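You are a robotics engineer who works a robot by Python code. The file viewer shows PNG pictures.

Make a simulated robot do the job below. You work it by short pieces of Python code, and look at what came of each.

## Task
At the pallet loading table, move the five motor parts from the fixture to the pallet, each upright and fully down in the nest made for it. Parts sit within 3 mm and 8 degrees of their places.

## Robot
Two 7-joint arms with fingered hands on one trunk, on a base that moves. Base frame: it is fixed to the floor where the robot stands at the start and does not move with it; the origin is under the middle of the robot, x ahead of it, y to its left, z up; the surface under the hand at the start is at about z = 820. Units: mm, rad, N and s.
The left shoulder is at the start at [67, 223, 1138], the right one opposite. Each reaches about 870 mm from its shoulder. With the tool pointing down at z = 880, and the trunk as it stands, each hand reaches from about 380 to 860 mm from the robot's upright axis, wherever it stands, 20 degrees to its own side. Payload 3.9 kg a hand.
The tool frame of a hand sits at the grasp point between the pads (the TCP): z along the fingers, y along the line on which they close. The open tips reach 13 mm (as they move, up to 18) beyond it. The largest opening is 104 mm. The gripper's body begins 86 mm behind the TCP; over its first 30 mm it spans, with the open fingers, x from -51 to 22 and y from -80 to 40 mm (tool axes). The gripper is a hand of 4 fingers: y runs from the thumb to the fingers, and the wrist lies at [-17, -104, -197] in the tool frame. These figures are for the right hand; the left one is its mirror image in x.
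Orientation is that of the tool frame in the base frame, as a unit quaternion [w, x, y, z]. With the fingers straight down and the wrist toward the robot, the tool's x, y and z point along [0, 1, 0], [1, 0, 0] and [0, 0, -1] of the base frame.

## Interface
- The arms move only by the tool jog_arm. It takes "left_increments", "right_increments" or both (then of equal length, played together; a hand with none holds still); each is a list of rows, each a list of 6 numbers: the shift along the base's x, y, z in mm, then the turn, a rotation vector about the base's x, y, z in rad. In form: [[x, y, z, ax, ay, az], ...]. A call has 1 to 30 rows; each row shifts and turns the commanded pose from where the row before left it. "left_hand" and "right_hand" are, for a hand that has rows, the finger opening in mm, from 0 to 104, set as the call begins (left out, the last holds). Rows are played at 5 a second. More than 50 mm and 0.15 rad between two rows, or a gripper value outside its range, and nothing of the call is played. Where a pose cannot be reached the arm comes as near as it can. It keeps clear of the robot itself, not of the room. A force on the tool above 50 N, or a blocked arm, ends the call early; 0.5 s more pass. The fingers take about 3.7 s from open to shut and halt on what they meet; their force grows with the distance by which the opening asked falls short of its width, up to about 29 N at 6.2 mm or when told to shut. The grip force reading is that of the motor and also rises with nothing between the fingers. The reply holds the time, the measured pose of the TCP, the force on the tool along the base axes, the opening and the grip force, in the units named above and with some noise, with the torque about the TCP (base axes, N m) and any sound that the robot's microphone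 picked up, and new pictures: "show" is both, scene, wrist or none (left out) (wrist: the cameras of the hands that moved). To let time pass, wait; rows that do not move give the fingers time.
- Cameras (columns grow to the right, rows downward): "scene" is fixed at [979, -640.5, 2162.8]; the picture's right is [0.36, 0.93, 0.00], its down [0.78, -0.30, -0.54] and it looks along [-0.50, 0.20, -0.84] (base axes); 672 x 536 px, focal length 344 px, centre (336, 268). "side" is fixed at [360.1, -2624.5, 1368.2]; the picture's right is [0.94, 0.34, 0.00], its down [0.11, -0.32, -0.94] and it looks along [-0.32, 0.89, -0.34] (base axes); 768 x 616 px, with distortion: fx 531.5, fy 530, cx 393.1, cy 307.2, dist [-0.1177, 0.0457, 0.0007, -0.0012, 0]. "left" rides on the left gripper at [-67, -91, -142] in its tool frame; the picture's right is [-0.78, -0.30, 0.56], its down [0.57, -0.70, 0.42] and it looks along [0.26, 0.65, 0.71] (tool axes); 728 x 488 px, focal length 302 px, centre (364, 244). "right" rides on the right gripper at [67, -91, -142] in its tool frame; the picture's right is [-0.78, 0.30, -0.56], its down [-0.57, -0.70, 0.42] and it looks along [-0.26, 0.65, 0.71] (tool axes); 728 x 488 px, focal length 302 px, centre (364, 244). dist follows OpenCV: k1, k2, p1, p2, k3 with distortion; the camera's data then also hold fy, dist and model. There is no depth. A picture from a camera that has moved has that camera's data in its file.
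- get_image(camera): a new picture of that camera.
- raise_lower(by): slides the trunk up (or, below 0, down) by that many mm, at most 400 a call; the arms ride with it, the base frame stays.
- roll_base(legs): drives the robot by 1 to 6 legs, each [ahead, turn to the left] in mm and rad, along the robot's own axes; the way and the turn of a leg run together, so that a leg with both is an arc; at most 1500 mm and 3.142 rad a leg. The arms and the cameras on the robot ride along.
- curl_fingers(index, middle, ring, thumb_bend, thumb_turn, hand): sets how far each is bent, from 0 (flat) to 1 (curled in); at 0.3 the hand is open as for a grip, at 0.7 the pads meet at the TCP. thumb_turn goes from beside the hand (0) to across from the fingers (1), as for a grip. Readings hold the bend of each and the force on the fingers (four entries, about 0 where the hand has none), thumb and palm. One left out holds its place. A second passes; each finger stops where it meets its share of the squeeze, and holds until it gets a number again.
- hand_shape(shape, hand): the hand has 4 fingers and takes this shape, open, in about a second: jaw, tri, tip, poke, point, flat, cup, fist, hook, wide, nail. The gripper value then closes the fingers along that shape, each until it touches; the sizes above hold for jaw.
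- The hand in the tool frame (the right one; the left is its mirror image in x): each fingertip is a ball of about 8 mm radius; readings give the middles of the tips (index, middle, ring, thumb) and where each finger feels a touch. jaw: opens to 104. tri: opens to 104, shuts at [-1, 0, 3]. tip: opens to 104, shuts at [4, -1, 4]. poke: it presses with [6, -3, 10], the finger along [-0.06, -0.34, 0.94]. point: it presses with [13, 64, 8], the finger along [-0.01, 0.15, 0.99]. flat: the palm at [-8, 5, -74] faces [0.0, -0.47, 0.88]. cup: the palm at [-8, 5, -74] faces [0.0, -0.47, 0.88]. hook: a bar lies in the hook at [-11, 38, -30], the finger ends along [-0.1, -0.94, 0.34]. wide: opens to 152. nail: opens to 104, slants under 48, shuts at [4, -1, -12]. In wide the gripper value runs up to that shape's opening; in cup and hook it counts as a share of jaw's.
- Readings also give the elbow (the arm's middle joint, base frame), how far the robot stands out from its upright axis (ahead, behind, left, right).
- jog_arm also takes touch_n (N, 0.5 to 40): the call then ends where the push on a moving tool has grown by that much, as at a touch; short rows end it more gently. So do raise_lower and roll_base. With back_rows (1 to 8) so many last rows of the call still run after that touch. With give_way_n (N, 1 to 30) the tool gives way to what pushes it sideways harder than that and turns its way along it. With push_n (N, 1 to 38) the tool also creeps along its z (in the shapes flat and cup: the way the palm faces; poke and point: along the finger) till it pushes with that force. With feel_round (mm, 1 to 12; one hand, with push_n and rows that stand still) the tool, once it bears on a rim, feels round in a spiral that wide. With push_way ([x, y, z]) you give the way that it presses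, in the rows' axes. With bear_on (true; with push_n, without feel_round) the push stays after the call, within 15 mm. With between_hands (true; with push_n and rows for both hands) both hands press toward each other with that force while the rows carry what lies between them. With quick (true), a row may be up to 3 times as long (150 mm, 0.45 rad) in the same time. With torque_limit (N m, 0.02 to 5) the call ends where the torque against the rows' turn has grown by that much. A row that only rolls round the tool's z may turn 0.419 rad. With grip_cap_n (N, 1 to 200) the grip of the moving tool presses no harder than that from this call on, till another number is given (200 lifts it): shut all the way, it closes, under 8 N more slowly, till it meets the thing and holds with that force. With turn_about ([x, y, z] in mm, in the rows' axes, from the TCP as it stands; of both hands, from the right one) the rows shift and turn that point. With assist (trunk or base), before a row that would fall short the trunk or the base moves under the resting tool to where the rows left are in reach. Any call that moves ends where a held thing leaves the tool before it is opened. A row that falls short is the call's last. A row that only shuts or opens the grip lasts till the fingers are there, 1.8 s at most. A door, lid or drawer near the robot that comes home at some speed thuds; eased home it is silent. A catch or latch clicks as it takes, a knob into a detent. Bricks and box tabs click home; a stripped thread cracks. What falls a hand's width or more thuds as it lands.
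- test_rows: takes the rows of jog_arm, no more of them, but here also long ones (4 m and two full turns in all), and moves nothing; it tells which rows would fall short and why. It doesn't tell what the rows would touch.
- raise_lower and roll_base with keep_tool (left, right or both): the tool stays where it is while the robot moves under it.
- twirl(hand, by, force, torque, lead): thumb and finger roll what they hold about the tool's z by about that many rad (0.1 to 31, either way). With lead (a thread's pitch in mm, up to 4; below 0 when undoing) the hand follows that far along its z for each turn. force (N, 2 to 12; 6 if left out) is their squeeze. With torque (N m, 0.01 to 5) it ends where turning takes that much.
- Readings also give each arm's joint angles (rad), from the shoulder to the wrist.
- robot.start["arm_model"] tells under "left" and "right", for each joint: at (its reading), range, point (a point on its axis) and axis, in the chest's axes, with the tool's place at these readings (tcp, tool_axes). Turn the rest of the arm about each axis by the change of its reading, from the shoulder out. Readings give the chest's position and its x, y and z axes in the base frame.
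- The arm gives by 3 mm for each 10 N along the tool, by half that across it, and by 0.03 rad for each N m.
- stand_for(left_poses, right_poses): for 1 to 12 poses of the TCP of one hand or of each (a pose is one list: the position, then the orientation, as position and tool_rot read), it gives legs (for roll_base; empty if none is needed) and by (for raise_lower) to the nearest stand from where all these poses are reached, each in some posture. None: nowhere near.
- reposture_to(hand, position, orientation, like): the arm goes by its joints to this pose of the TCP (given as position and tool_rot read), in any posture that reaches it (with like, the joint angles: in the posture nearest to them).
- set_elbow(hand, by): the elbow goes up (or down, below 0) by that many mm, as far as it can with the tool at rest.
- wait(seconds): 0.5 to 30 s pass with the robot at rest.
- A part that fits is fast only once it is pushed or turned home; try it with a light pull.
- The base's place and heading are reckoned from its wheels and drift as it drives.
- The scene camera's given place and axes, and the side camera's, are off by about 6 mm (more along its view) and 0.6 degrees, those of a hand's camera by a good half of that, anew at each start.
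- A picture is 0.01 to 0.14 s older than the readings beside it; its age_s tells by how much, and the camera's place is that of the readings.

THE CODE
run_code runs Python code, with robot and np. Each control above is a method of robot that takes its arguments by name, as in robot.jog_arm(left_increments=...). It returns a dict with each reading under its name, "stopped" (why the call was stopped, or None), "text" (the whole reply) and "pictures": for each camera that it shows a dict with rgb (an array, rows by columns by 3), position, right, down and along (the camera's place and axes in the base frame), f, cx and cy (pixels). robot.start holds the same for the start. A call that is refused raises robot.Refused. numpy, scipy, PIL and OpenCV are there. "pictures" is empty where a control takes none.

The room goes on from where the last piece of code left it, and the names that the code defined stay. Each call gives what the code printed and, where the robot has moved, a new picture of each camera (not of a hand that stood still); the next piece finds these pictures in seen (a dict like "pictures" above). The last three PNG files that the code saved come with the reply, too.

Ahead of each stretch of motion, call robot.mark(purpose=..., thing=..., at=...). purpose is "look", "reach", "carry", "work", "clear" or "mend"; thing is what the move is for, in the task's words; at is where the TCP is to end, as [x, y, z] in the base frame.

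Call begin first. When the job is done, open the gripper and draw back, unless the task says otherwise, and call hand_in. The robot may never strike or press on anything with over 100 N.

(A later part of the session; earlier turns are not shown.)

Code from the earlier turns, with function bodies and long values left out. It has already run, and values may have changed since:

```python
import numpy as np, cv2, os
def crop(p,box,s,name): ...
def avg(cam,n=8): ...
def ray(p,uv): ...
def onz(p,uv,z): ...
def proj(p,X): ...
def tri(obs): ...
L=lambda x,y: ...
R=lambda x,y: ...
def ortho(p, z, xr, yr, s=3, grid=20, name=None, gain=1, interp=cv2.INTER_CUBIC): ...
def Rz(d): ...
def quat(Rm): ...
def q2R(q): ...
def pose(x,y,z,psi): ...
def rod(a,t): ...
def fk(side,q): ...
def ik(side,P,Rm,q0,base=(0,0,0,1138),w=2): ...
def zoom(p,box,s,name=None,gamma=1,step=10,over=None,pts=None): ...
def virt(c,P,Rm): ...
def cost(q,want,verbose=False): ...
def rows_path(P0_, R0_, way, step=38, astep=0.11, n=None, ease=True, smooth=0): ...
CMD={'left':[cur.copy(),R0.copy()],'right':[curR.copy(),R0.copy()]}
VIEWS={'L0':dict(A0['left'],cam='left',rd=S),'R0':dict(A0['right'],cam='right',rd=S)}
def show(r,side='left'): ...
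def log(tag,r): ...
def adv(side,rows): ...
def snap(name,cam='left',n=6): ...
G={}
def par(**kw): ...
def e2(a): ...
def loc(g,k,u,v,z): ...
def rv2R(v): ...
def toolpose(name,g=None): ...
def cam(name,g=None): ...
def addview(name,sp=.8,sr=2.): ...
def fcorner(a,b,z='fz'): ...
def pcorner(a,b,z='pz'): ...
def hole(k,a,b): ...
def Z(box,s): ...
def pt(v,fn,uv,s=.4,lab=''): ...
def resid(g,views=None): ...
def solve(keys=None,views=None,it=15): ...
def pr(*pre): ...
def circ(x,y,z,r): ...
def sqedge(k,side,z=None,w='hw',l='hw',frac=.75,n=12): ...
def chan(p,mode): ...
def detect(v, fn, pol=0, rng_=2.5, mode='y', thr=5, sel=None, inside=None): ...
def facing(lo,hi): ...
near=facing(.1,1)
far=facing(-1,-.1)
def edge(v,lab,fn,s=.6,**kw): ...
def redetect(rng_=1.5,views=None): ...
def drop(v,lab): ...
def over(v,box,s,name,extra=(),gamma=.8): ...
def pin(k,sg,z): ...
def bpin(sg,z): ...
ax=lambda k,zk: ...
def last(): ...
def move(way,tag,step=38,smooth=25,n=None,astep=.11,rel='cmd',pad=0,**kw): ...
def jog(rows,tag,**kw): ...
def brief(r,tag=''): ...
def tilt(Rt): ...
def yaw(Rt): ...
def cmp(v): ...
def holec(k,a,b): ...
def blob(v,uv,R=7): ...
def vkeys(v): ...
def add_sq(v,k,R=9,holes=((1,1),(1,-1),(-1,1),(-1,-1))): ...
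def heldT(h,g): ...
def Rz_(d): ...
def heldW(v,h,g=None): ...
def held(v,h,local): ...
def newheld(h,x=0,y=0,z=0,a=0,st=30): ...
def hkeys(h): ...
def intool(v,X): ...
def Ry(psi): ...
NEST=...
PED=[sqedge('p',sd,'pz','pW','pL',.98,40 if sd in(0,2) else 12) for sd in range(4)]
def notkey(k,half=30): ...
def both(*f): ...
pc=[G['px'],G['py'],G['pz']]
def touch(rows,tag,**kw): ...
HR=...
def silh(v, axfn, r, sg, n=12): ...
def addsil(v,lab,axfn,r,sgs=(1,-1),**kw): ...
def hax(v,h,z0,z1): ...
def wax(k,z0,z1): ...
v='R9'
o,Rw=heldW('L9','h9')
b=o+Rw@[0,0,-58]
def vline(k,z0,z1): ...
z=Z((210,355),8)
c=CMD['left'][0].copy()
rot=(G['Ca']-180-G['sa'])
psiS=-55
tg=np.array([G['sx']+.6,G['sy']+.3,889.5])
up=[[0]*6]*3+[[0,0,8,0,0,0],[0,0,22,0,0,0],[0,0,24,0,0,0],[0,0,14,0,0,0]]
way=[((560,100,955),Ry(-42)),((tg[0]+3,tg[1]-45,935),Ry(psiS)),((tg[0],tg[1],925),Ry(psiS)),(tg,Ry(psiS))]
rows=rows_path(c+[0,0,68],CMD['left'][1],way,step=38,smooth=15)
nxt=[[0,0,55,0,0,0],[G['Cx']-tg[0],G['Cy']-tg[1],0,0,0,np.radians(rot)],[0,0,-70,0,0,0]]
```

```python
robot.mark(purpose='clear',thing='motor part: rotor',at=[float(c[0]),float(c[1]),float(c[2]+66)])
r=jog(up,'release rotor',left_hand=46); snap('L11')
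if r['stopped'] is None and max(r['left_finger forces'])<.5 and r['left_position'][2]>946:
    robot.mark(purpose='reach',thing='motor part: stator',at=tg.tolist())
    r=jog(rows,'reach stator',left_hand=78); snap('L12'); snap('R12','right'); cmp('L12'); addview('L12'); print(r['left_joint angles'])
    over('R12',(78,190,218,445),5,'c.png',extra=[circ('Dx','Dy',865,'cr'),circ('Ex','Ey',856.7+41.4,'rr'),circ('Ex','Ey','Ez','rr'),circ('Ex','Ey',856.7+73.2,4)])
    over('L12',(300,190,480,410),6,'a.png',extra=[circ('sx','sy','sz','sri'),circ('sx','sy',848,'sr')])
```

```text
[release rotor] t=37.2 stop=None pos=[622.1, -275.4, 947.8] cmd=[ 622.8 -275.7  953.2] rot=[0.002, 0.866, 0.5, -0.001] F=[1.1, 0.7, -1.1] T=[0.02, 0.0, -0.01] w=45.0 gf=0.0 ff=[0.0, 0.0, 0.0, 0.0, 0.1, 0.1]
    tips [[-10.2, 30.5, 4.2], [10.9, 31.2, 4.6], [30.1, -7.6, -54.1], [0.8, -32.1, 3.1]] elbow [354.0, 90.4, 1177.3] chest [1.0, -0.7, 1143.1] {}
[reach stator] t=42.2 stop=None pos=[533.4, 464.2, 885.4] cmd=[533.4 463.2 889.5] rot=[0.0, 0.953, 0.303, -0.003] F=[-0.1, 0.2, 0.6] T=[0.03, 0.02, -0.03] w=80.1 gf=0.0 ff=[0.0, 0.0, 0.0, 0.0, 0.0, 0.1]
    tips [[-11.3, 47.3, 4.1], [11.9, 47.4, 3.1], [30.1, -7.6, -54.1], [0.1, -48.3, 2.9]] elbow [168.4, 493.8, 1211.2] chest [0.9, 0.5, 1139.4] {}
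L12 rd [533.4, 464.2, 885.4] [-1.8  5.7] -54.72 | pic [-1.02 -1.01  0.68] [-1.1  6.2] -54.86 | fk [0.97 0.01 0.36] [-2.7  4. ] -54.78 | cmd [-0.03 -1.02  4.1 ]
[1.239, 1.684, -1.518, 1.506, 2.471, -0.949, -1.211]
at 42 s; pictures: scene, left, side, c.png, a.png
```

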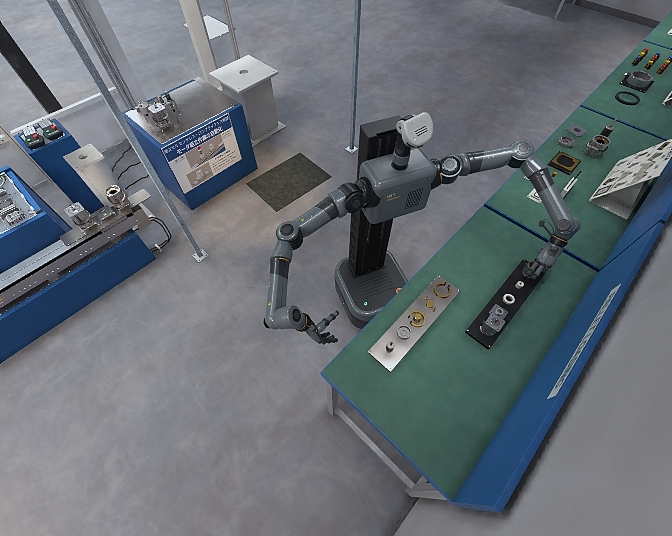

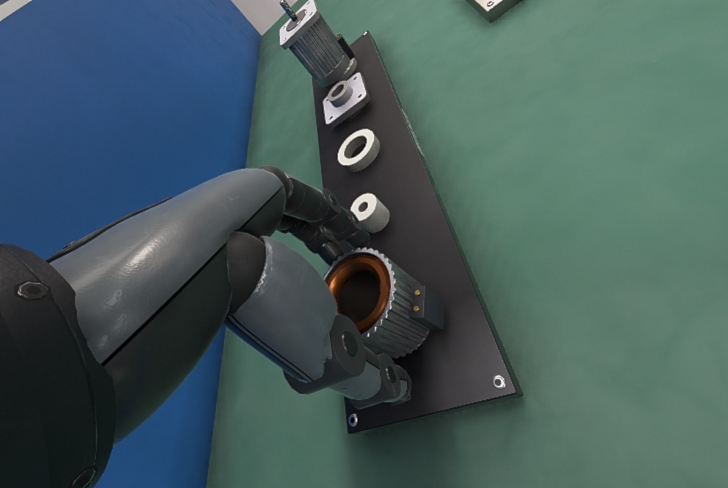

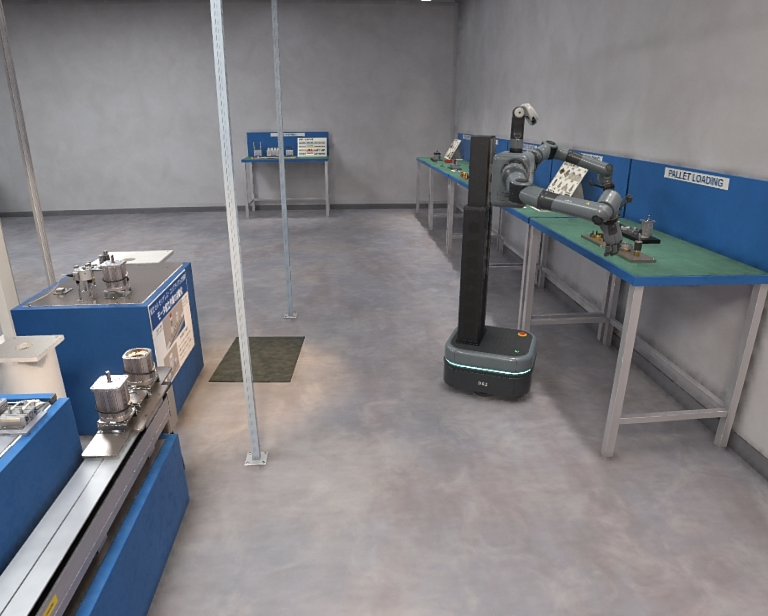

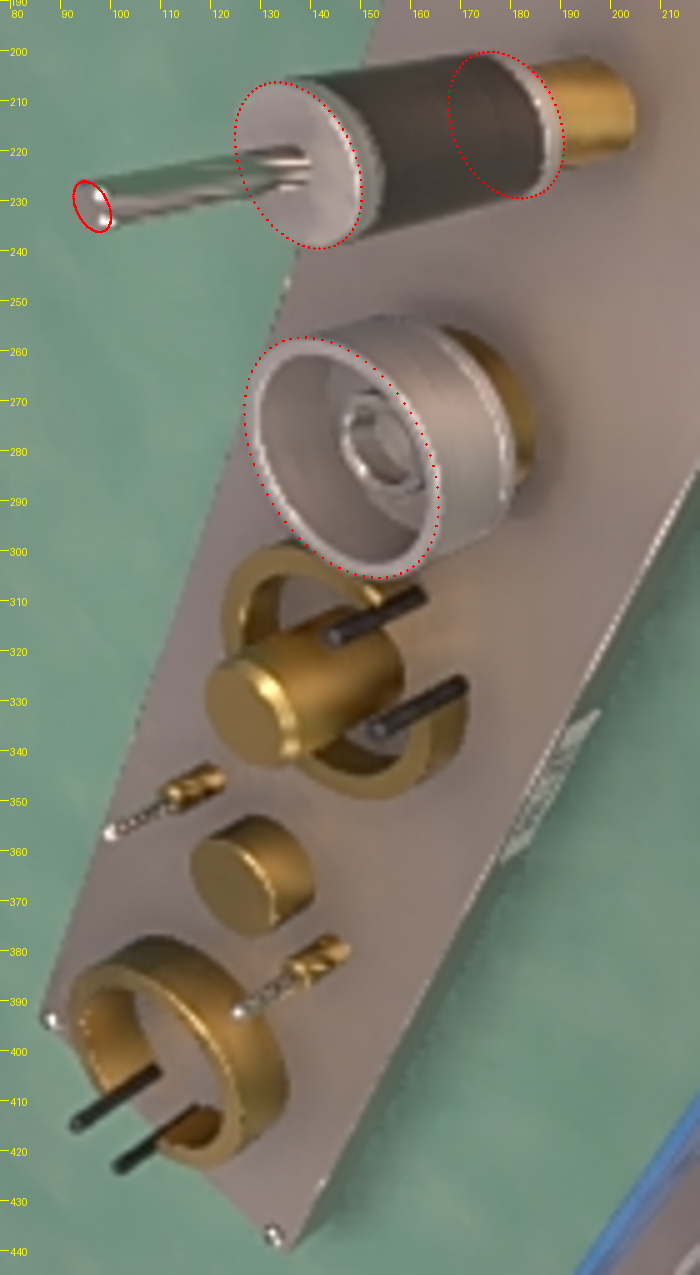

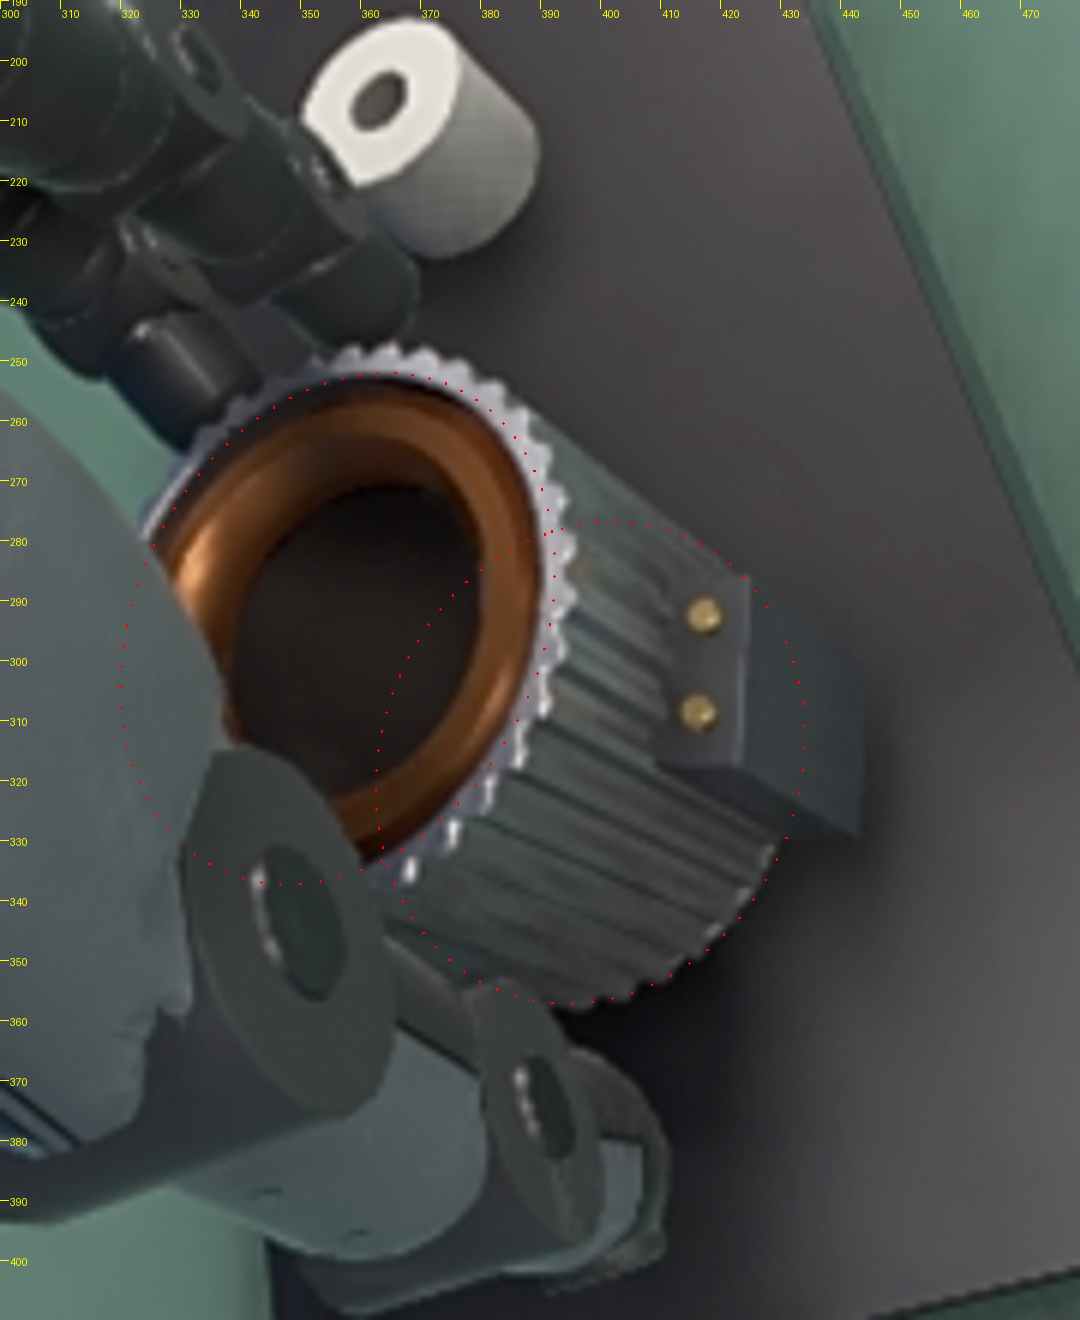

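```python
CMD['left'][0][2]=last()['left_position'][2]+1.0
def gold(v,uv,R=5):
    a=chan(VIEWS[v],'gold'); u,w=uv
    for it in range(4):
        x0,y0=int(round(u))-R,int(round(w))-R; b=a[y0:y0+2*R,x0:x0+2*R]; yy,xx=np.mgrid[:2*R,:2*R]+.5
        wt=np.clip(b-(b.min()+.35*(b.max()-b.min())),0,None); u,w=x0+(wt*xx).sum()/wt.sum(),y0+(wt*yy).sum()/wt.sum()
    return np.array([u,w])
v='L12'; VIEWS[v]['mask']=[[(0,240),(265,160),(345,205),(372,235),(368,247),(345,250),(322,278),(338,312),(348,315),(365,345),(385,353),(413,375),(413,405),(357,412),(290,395),(0,488)]]
FED=[sqedge('f',sd,'fz','fW','fL',.98,40 if sd in(0,2) else 12) for sd in range(4)]; FEDb=[sqedge('f',sd,'tz','fW','fL',.98,40 if sd in(0,2) else 12) for sd in range(4)]
for sg in (1,-1):
    f_=(lambda sg:lambda g:loc(g,'s',g['tu'],sg*g['tv'],g['tzs']))(sg); pt(v,f_,gold(v,proj(cam(v),f_(G))),.3)
z=Z((300,190),6)
pt(v,lambda g:loc(g,'s',g['bu'],-g['bv'],g['bz']),z(750,577),.6); pt(v,lambda g:loc(g,'s',g['bu'],g['bv'],g['bz']),z(741,765),.6); pt(v,lambda g:loc(g,'s',g['bu'],g['bv'],g['szb']),z(860,839),.6)
edge(v,'stati',circ('sx','sy','sz','sri'),pol=-1,mode='b'); edge(v,'rbush',circ('rx','ry','fz','rr3'),pol=1,sel=near)
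par(kz=852,kr=21)
for vv in ['L7','L12']: edge(vv,'kring',circ('cx','cy','kz','kr'),pol=1,sel=far); edge(vv,'kringb',circ('cx','cy','fz','kr'),pol=1,sel=near)
add_sq(v,'g',R=4,holes=((1,1),(-1,1)))
solve(); redetect(); print(solve()); pr('left','vL12','s','t','b','k','fz')
c0=intool(v,[G['sx'],G['sy'],G['sz']]); print('stator in tool',c0)
if abs(c0[0])<2 and abs(c0[1])<2:
    r=jog([[0]*6],'close stator',left_hand=0,grip_cap_n=22); snap('L13'); addview('L13')
    over('L13',(300,190,480,410),6,'a.png',extra=[circ('sx','sy','sz','sri'),circ('sx','sy','szb','sr')])
```

```text
(np.float64(489.09677959739605), 3541)
tz=821.53±1.0  fz=840.67±0.9  sx=533.10±0.6  sy=462.83±0.7  sz=898.14±0.9  sr=27.39±0.1  sa=4.57±0.2  left_0=-0.44±0.7  left_1=-0.42±0.7  left_2=-0.70±0.9  left_3=-7.20±1.3  left_4=0.06±1.2  left_5=-3.43±1.2  scene_0=-0.42±5.3  scene_1=8.26±4.2  scene_2=-6.63±4.4  scene_3=1.67±3.7  scene_4=-2.86±3.3  scene_5=7.77±2.1  side_0=0.00±8.0  side_1=0.00±8.0  side_2=0.00±8.0  side_3=0.00±11.0  side_4=0.00±11.0  side_5=0.00±11.0  sri=24.79±0.1  tu=-31.29±0.1  tv=4.52±0.1  tzs=879.95±0.9  tum=-31.51±0.1  tvm=2.98±0.1  tzm=880.57±1.0  bu=-34.80±0.2  bv=8.78±0.2  bz=878.14±1.0  szb=848.43±1.2  vL12_0=-0.25±0.7  vL12_1=-0.15±0.7  vL12_2=-0.50±0.5  vL12_3=-0.68±1.5  vL12_4=-0.18±1.6  vL12_5=1.01±1.0  kz=852.88±0.9  kr=22.42±0.1
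stator in tool [ -0.83   0.94 -13.24]
[close stator] t=44.5 stop=None pos=[533.5, 464.3, 885.2] cmd=[533.4 463.2 886.4] rot=[0.0, 0.953, 0.303, -0.003] F=[0.2, -0.7, 1.1] T=[0.03, 0.0, 0.04] w=45.3 gf=21.5 ff=[11.1, 11.2, 0.0, 0.0, 21.7, 0.0]
    tips [[-10.4, 32.6, 4.1], [10.7, 31.6, 3.3], [30.0, -7.8, -59.3], [0.3, -32.6, 3.1]] elbow [168.4, 493.8, 1211.2] chest [1.2, 0.4, 1139.4] {'left_mean force': [0.22, -0.19, -0.05], 'left_touch': [[-7.6, 26.2, 3.9], [9.2, 26.0, 3.9], None, [0.7, -27.2, 3.8]], 'right_mean force': [0.08, -0.08, -0.17]}
at 45 s; pictures: scene, left, side, a.png
```

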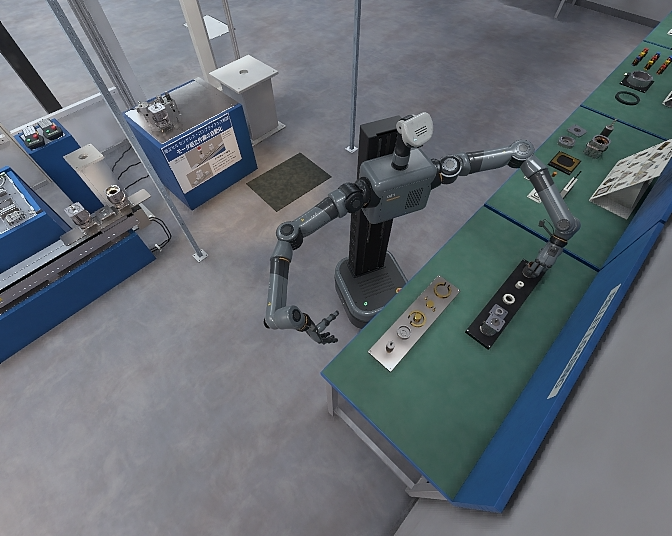

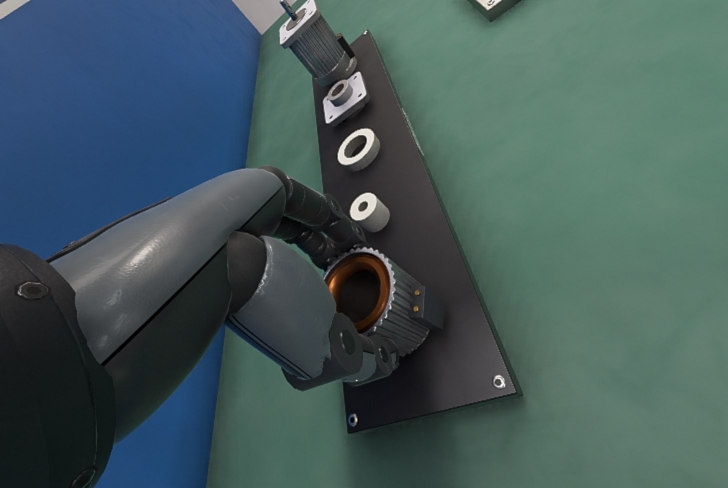

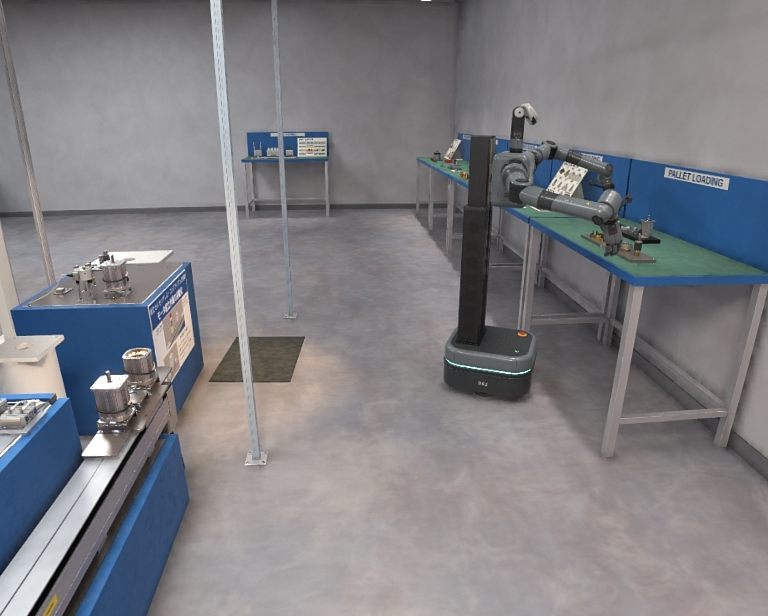

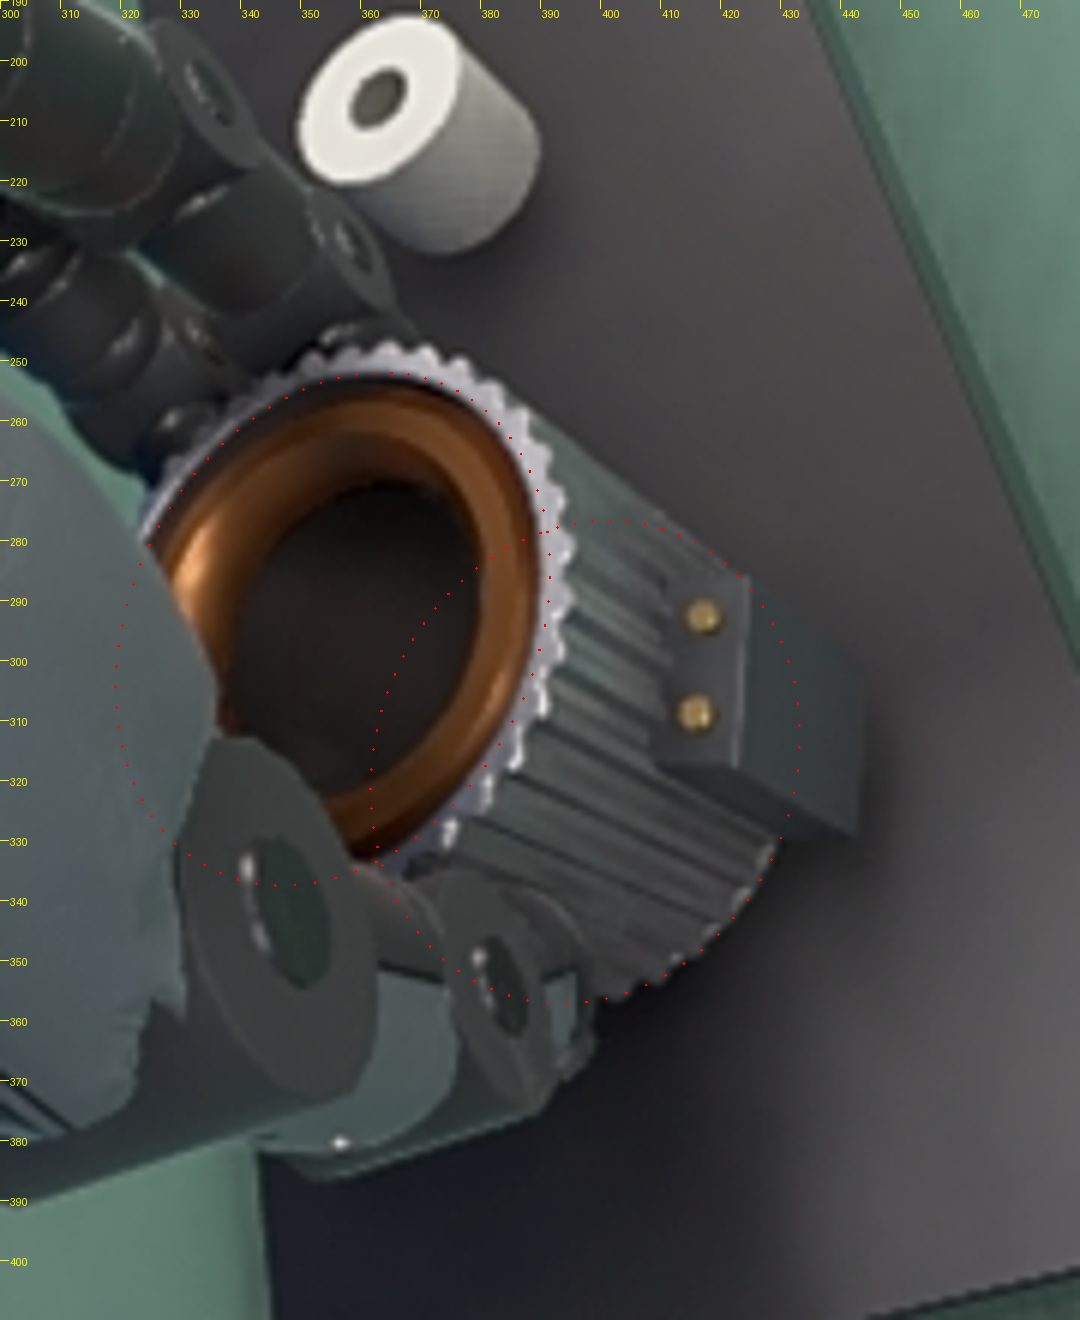

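```python
c=CMD['left'][0].copy(); rot=(G['Ca']-180-G['sa']); psi2=psiS+rot
off=Ry(psi2)@np.array([-.8,.9,0]); tg=np.array([G['Cx']-off[0]+.4,G['Cy']-off[1],912.5])
way=[((c[0],c[1],945),Ry(psiS)),((530,170,950),Ry(psiS+.52*rot)),((tg[0]-2,tg[1]+35,937),Ry(psi2)),((tg[0],tg[1],930),Ry(psi2)),(tg,Ry(psi2))]
rows=[[0,0,5,0,0,0],[0,0,9,0,0,0],[0,0,11,0,0,0]]+rows_path(c+[0,0,25],CMD['left'][1],way,step=32,smooth=15); print(len(rows)); print((CMD['left'][0]+np.cumsum(np.array(rows)[:,:3],0)).round(1).tolist())
t=robot.test_rows(left_increments=rows+[[0,0,-42,0,0,0]])['text']; print(t)
if t.startswith('every row'):
    robot.mark(purpose='carry',thing='motor part: stator',at=[float(tg[0]),float(tg[1]),872])
    r=jog(rows,'carry stator'); snap('L14'); snap('R14','right'); cmp('L14'); print(r['right_position'],r['left_joint angles'])
    addview('L14'); addview('R14'); newheld('h14',-.8,.9,-13.2,G['sa']-yaw(toolpose('L12')[1]))
    HS=[held('L14','h14',circ(0,0,0,'sri')),held('L14','h14',circ(0,0,-50,'sr')),held('L14','h14',lambda g:np.array([[g['tu'],s_*g['tv'],g['tzs']-g['sz']] for s_ in(1,-1)]+[[g['bu'],s_*g['bv'],g[z_]-g['sz']] for s_ in(1,-1) for z_ in('bz','szb')]))]
    over('L14',(230,130,560,488),4,'a.png',extra=HS+NEST+PED)
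    over('R14',(20,270,200,400),8,'b.png',extra=HS+NEST[4:6])
```

```text
25
[[533.4, 463.2, 891.4], [533.4, 463.2, 900.4], [533.4, 463.2, 911.4], [533.4, 463.2, 922.3], [533.3, 459.3, 941.2], [533.0, 432.3, 945.5], [532.7, 401.4, 946.1], [532.3, 370.4, 946.6], [531.9, 339.5, 947.1], [531.6, 308.6, 947.6], [531.2, 277.7, 948.2], [530.9, 246.8, 948.7], [530.5, 215.9, 949.2], [530.2, 185.0, 949.7], [530.8, 153.1, 949.1], [532.3, 122.3, 947.5], [533.7, 91.4, 945.8], [535.2, 60.6, 944.2], [536.6, 29.8, 942.5], [538.1, -1.0, 940.9], [539.5, -31.9, 939.2], [541.0, -62.7, 937.5], [542.6, -93.1, 933.1], [543.5, -107.5, 922.3], [543.5, -108.6, 912.5]]
every row is in reach
left fingertips at the last pose, as now bent (base frame): [[576.0, -105.0, 866.0], [568.0, -86.0, 866.0], [526.0, -82.0, 930.0], [512.0, -118.0, 867.0]]
[carry stator] t=50.6 stop=None pos=[541.0, -107.4, 911.4] cmd=[ 543.5 -108.6  912.5] rot=[0.0, 0.569, 0.822, 0.0] F=[0.3, -0.2, -4.5] T=[0.02, -0.03, 0.02] w=43.8 gf=21.4 ff=[10.4, 10.8, 0.0, 0.1, 20.8, 0.1]
    tips [[-10.4, 32.6, 4.1], [10.6, 29.1, 3.9], [29.8, -4.2, -65.2], [0.2, -33.3, 3.1]] elbow [383.0, 216.7, 1162.9] chest [1.0, -0.4, 1138.0] {'left_touch': [[-7.4, 26.9, 4.7], [8.6, 26.0, 4.8], None, [1.4, -26.6, 3.0]]}
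L14 rd [541.0, -107.4, 911.4] [0. 0.] 20.62 | pic [ 0.51  1.2  -0.76] [-1.1  1. ] 20.64 | fk [1.32 0.72 0.76] [ 0.8 -0.8] 20.62 | cmd [ 2.52 -1.22  1.1 ]
[490.6, -453.5, 937.2] [1.592, 0.405, -1.534, 1.745, 0.997, -1.606, 2.072]
at 51 s; pictures: scene, left, side, a.png, b.png
```

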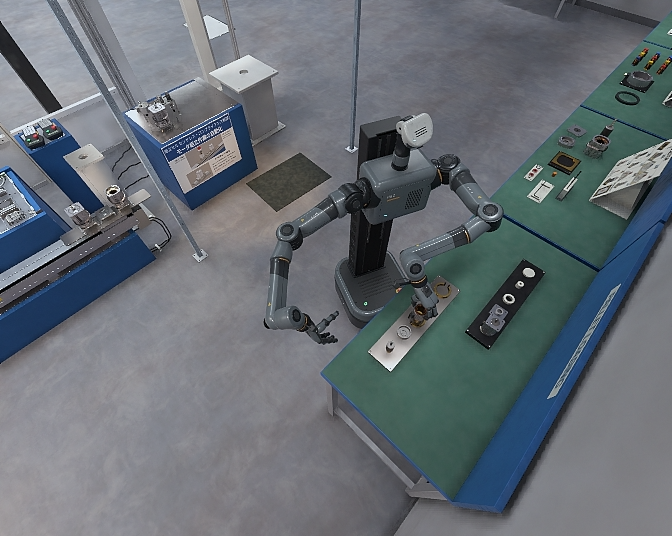

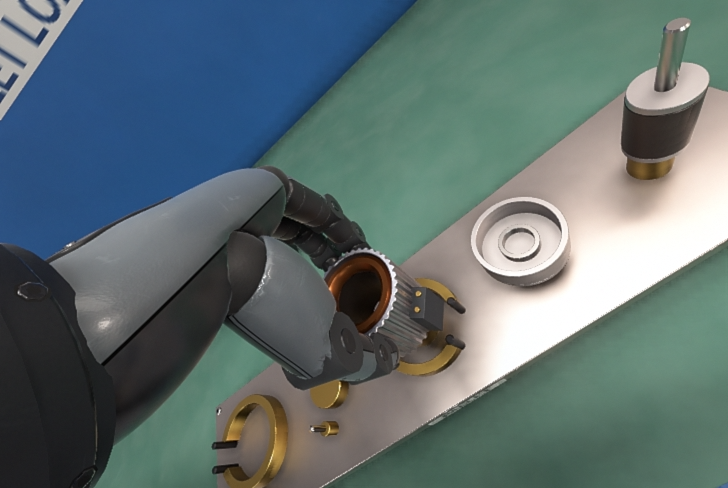

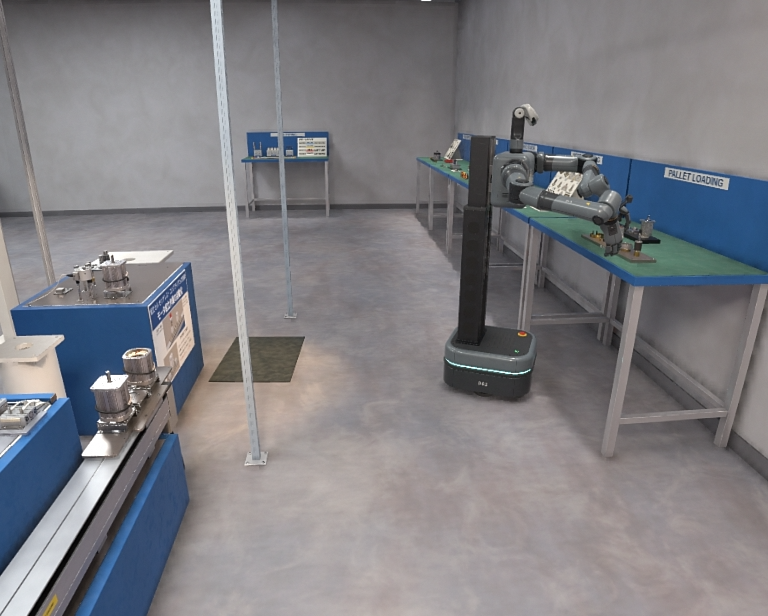

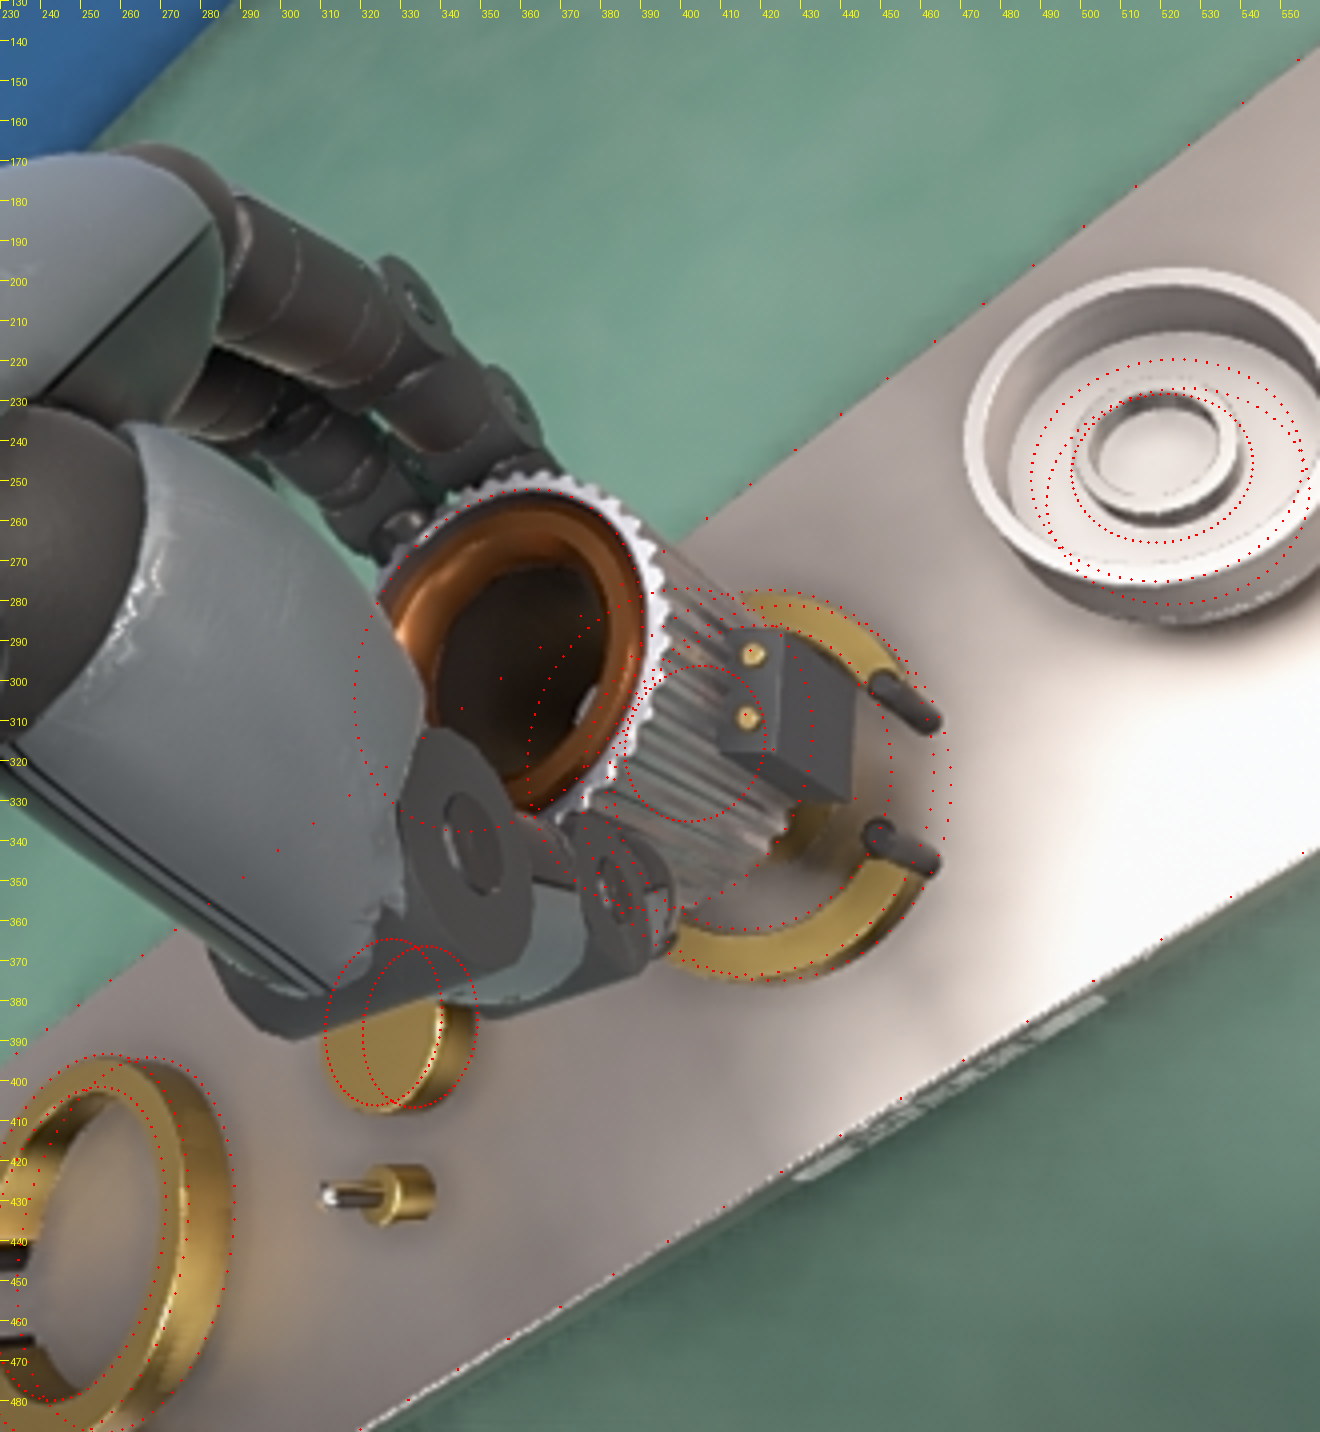

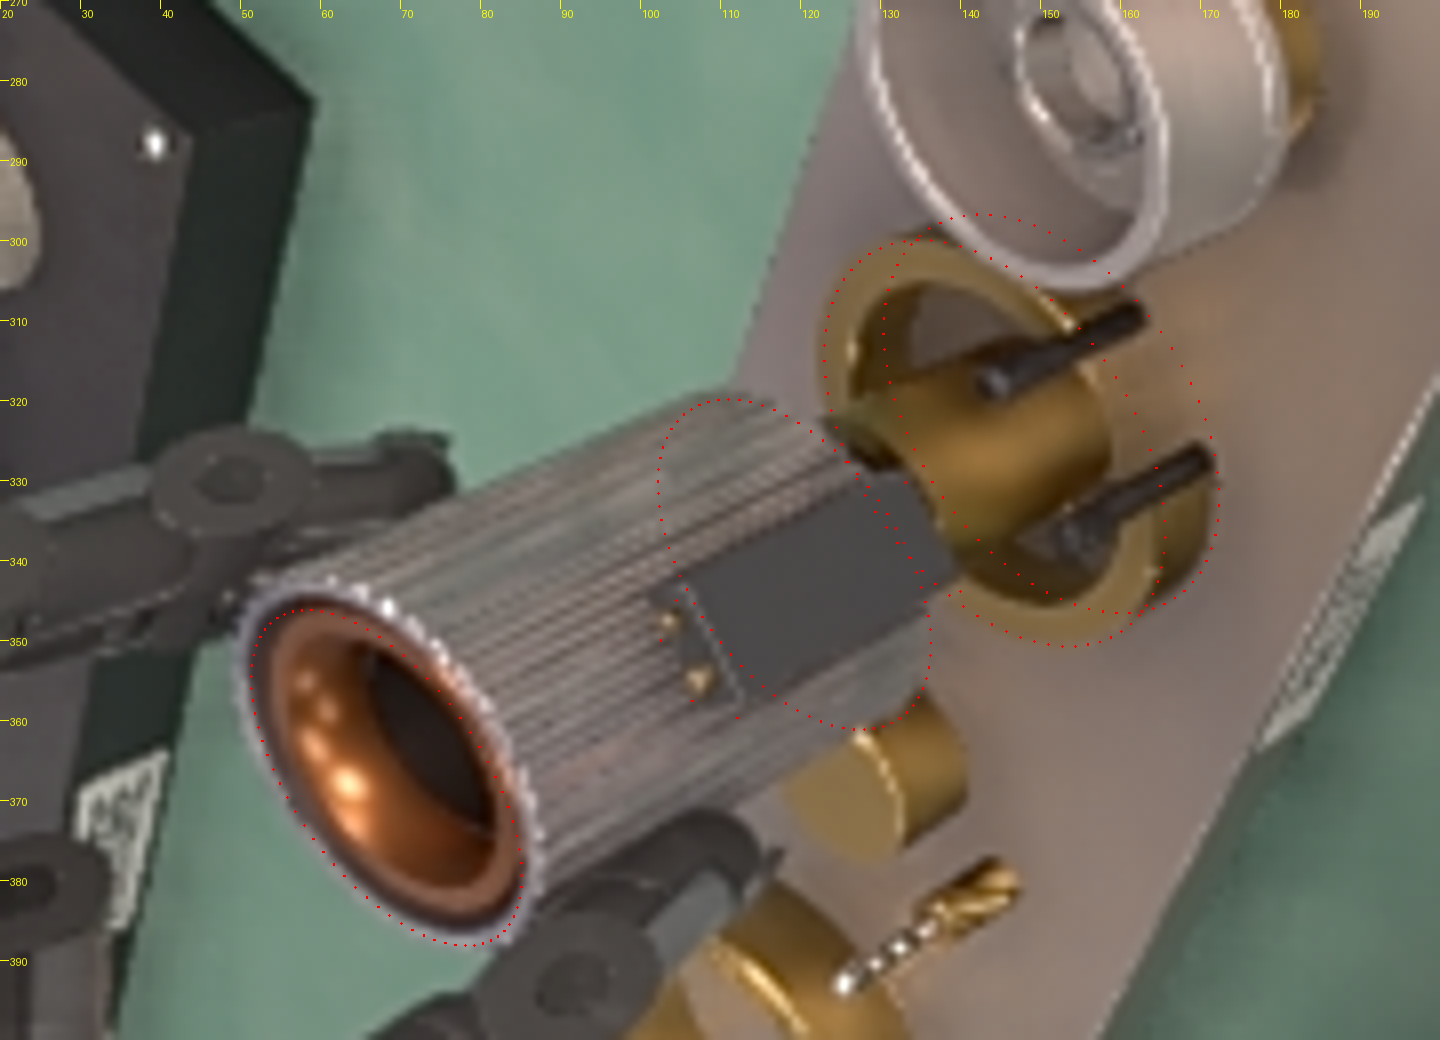

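```python
def hull(v,fns):
    uv=proj(cam(v),np.concatenate([f(G) for f in fns])); return cv2.convexHull(uv.astype(np.float32))
def outside(*polys,m=2): return lambda X,uv,c:np.all([[cv2.pointPolygonTest(np.array(p,np.float32),(float(a),float(b)),True)<-m for a,b in uv] for p in polys],0)
v='L14'; VIEWS[v]['mask']=[[(0,240),(265,160),(345,205),(370,235),(370,247),(345,250),(322,278),(338,310),(348,315),(360,335),(385,333),(402,355),(400,375),(357,386),(290,393),(270,360),(215,345),(100,488),(0,488)]]
HU=outside(hull(v,HS+[held('L14','h14',circ(0,0,0,28))]))
z=Z((230,130),4); pt(v,pin('C',1,'Cpz'),z(883,687),.8); pt(v,pin('C',-1,'Cpz'),z(880,837),.8); pt(v,bpin(-1,'Bpz'),z(326,1196),.8)
edge(v,'Ctop',circ('Cx','Cy','Cz','Cr'),pol=1,mode='gold',sel=both(facing(-1,.1),notkey('C'),HU))
edge(v,'Ctopi',circ('Cx','Cy','Cz','Cri'),pol=-1,mode='gold',sel=both(near,notkey('C',38),HU))
edge(v,'Cbot',circ('Cx','Cy','pz','Cr'),pol=-1,mode='b',sel=both(near,notkey('C'),HU))
for k in 'AB':
    nk=notkey(k) if k=='A' else (lambda X,uv,c:np.ones(len(X),bool))
    edge(v,k+'top',circ(k+'x',k+'y',k+'z',k+'r'),pol=1,mode='gold',sel=both(far,nk)); edge(v,k+'bot',circ(k+'x',k+'y','pz',k+'r'),pol=-1,mode='b',sel=near)
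edge(v,'Atopi',circ('Ax','Ay','Az','Ari'),pol=-1,mode='gold',sel=facing(.3,1))
edge(v,'pe0',PED[0],pol=1,mode='rg',inside=pc,thr=8,sel=both(HU,lambda X,uv,c:uv[:,0]<615)); edge(v,'pe2',PED[2],pol=1,mode='y',inside=pc,thr=8)
par(Dcx=G['Dx'],Dcy=G['Dy'],Dcz=865)
edge(v,'dcap',circ('Dcx','Dcy','Dcz','cr'),pol=1); edge(v,'dcapi',circ('Dcx','Dcy','Dcz','cri'),pol=-1,sel=far); edge(v,'Ebot',circ('Ex','Ey','pz','Er'),pol=-1,mode='b',sel=facing(.3,1))
edge('R9','dcapi',circ('Dcx','Dcy','Dcz','cri'),pol=-1,rng_=1.5)
def stator_obs(v,vl,h,R=5):
    for sg in (1,-1):
        f_=held(vl,h,(lambda sg:lambda g:np.array([g['tu'],sg*g['tv'],g['tzs']-g['sz']]))(sg)); pt(v,f_,gold(v,proj(cam(v),f_(G)),R),.3)
    edge(v,'hsi',held(vl,h,circ(0,0,0,'sri')),pol=-1,mode='b')
stator_obs('L14','L14','h14')
pt('L14',held('L14','h14',lambda g:np.array([g['bu'],g['bv'],g['szb']-g['sz']])),z(851,803),.6)
v='R14'; stator_obs(v,'L14','h14',3)
z=Z((20,270),8); pt(v,pin('C',1,'Cpz'),z(993,382),.6); pt(v,bpin(-1,'Bpz'),z(842,985),.5); pt(v,pin('C',1,'pz'),z(1130,314),.8);pt(v,pin('C',-1,'pz'),z(1199,457),.8)
edge(v,'Ctop',circ('Cx','Cy','Cz','Cr'),pol=1,mode='gold',sel=lambda X,uv,c:far(X,uv,c)&((uv[:,0]>143)|(uv[:,1]<320)))
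edge(v,'dcapi',circ('Dcx','Dcy','Dcz','cri'),pol=-1,rng_=1.5); edge(v,'Ebot',circ('Ex','Ey','pz','Er'),.7,pol=-1,mode='b',sel=near); edge(v,'Abot',circ('Ax','Ay','pz','Ar'),.7,pol=-1,mode='b',sel=both(near,lambda X,uv,c:uv[:,1]>397))
addsil(v,'hss',hax('L14','h14',-22,-48),27.9,pol=0,mode='y',rng_=1.5)
solve(); redetect(); print(solve()); pr('left','vL14','vR14','h14','A','B','C','D')
o,Rw=heldW('L14','h14'); b=o+Rw@[0,0,-50]; print('top',o,'axis',Rw[:,2]*1000,'bottom',b,'delta',G['Cx']-b[0],G['Cy']-b[1],'key',np.degrees(np.arctan2(-Rw[1,0],-Rw[0,0]))%360,G['Ca'])
over('L14',(310,230,480,390),7,'a.png',extra=HS+[vline('C',835,930)])
over('R14',(40,290,180,400),8,'b.png',extra=HS+NEST[4:6]+[vline('C',835,930)])
over('L14',(200,370,360,488),8,'c.png',extra=[lambda g:np.array([pin('A',s_,z_)(g) for s_ in(1,-1) for z_ in('Apz','pz')]+[bpin(-1,z_)(g) for z_ in('Bpz','Bz','pz')])])
```

```text
(np.float64(626.944308102042), 4232)
left_0=-0.67±0.6  left_1=-0.18±0.6  left_2=-0.77±0.9  left_3=-7.48±1.2  left_4=0.43±1.1  left_5=-3.50±1.1  Ax=466.93±0.6  Ay=58.12±0.7  Bx=505.50±0.6  By=-25.57±0.6  Cx=544.26±0.6  Cy=-109.10±0.6  Dx=582.92±0.7  Dy=-191.69±0.6  Az=847.89±0.9  Ar=35.85±0.2  Ari=28.46±0.2  Aa=113.55±1.6  Apu=34.00±2.6  Apv=9.58±0.6  Apz=856.31±1.3  Bz=846.20±0.9  Br=15.69±0.2  Ba=4.66±0.6  Bpu=29.63±0.2  Bpz=861.60±0.9  Cz=843.92±0.8  Cr=35.92±0.1  Cri=28.47±0.1  Ca=260.19±0.3  Cpu=31.59±0.2  Cpv=12.53±0.2  Cpz=856.88±0.9  Cz2=864.51±0.9  Cr2=13.83±0.1  Dz=845.49±0.9  Dr=21.01±0.1  Dri=14.00±30.0  Cr3=14.97±0.1  vL14_0=0.72±0.4  vL14_1=-0.30±0.4  vL14_2=-0.49±0.4  vL14_3=-0.79±1.3  vL14_4=0.39±1.5  vL14_5=-0.18±1.2  vR14_0=-0.14±0.5  vR14_1=0.23±0.6  vR14_2=-0.01±0.6  vR14_3=-0.99±1.4  vR14_4=-0.18±1.6  vR14_5=1.36±1.3  h14_x=-1.36±0.6  h14_y=0.97±0.6  h14_z=-12.83±0.9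  h14_rx=-9.58±3.4  h14_ry=25.87±3.8  h14_a=59.24±0.3  Dcx=582.74±0.6  Dcy=-192.94±0.6  Dcz=865.17±0.8
top [ 543.12 -108.61  923.74] axis [  1.48 -25.6  999.65] bottom [ 543.05 -107.32  873.76] delta 1.2098840841094898 -1.7784560257675395 key 259.86318772610105 260.1915584035662
at 51 s; pictures: a.png, b.png, c.png
```

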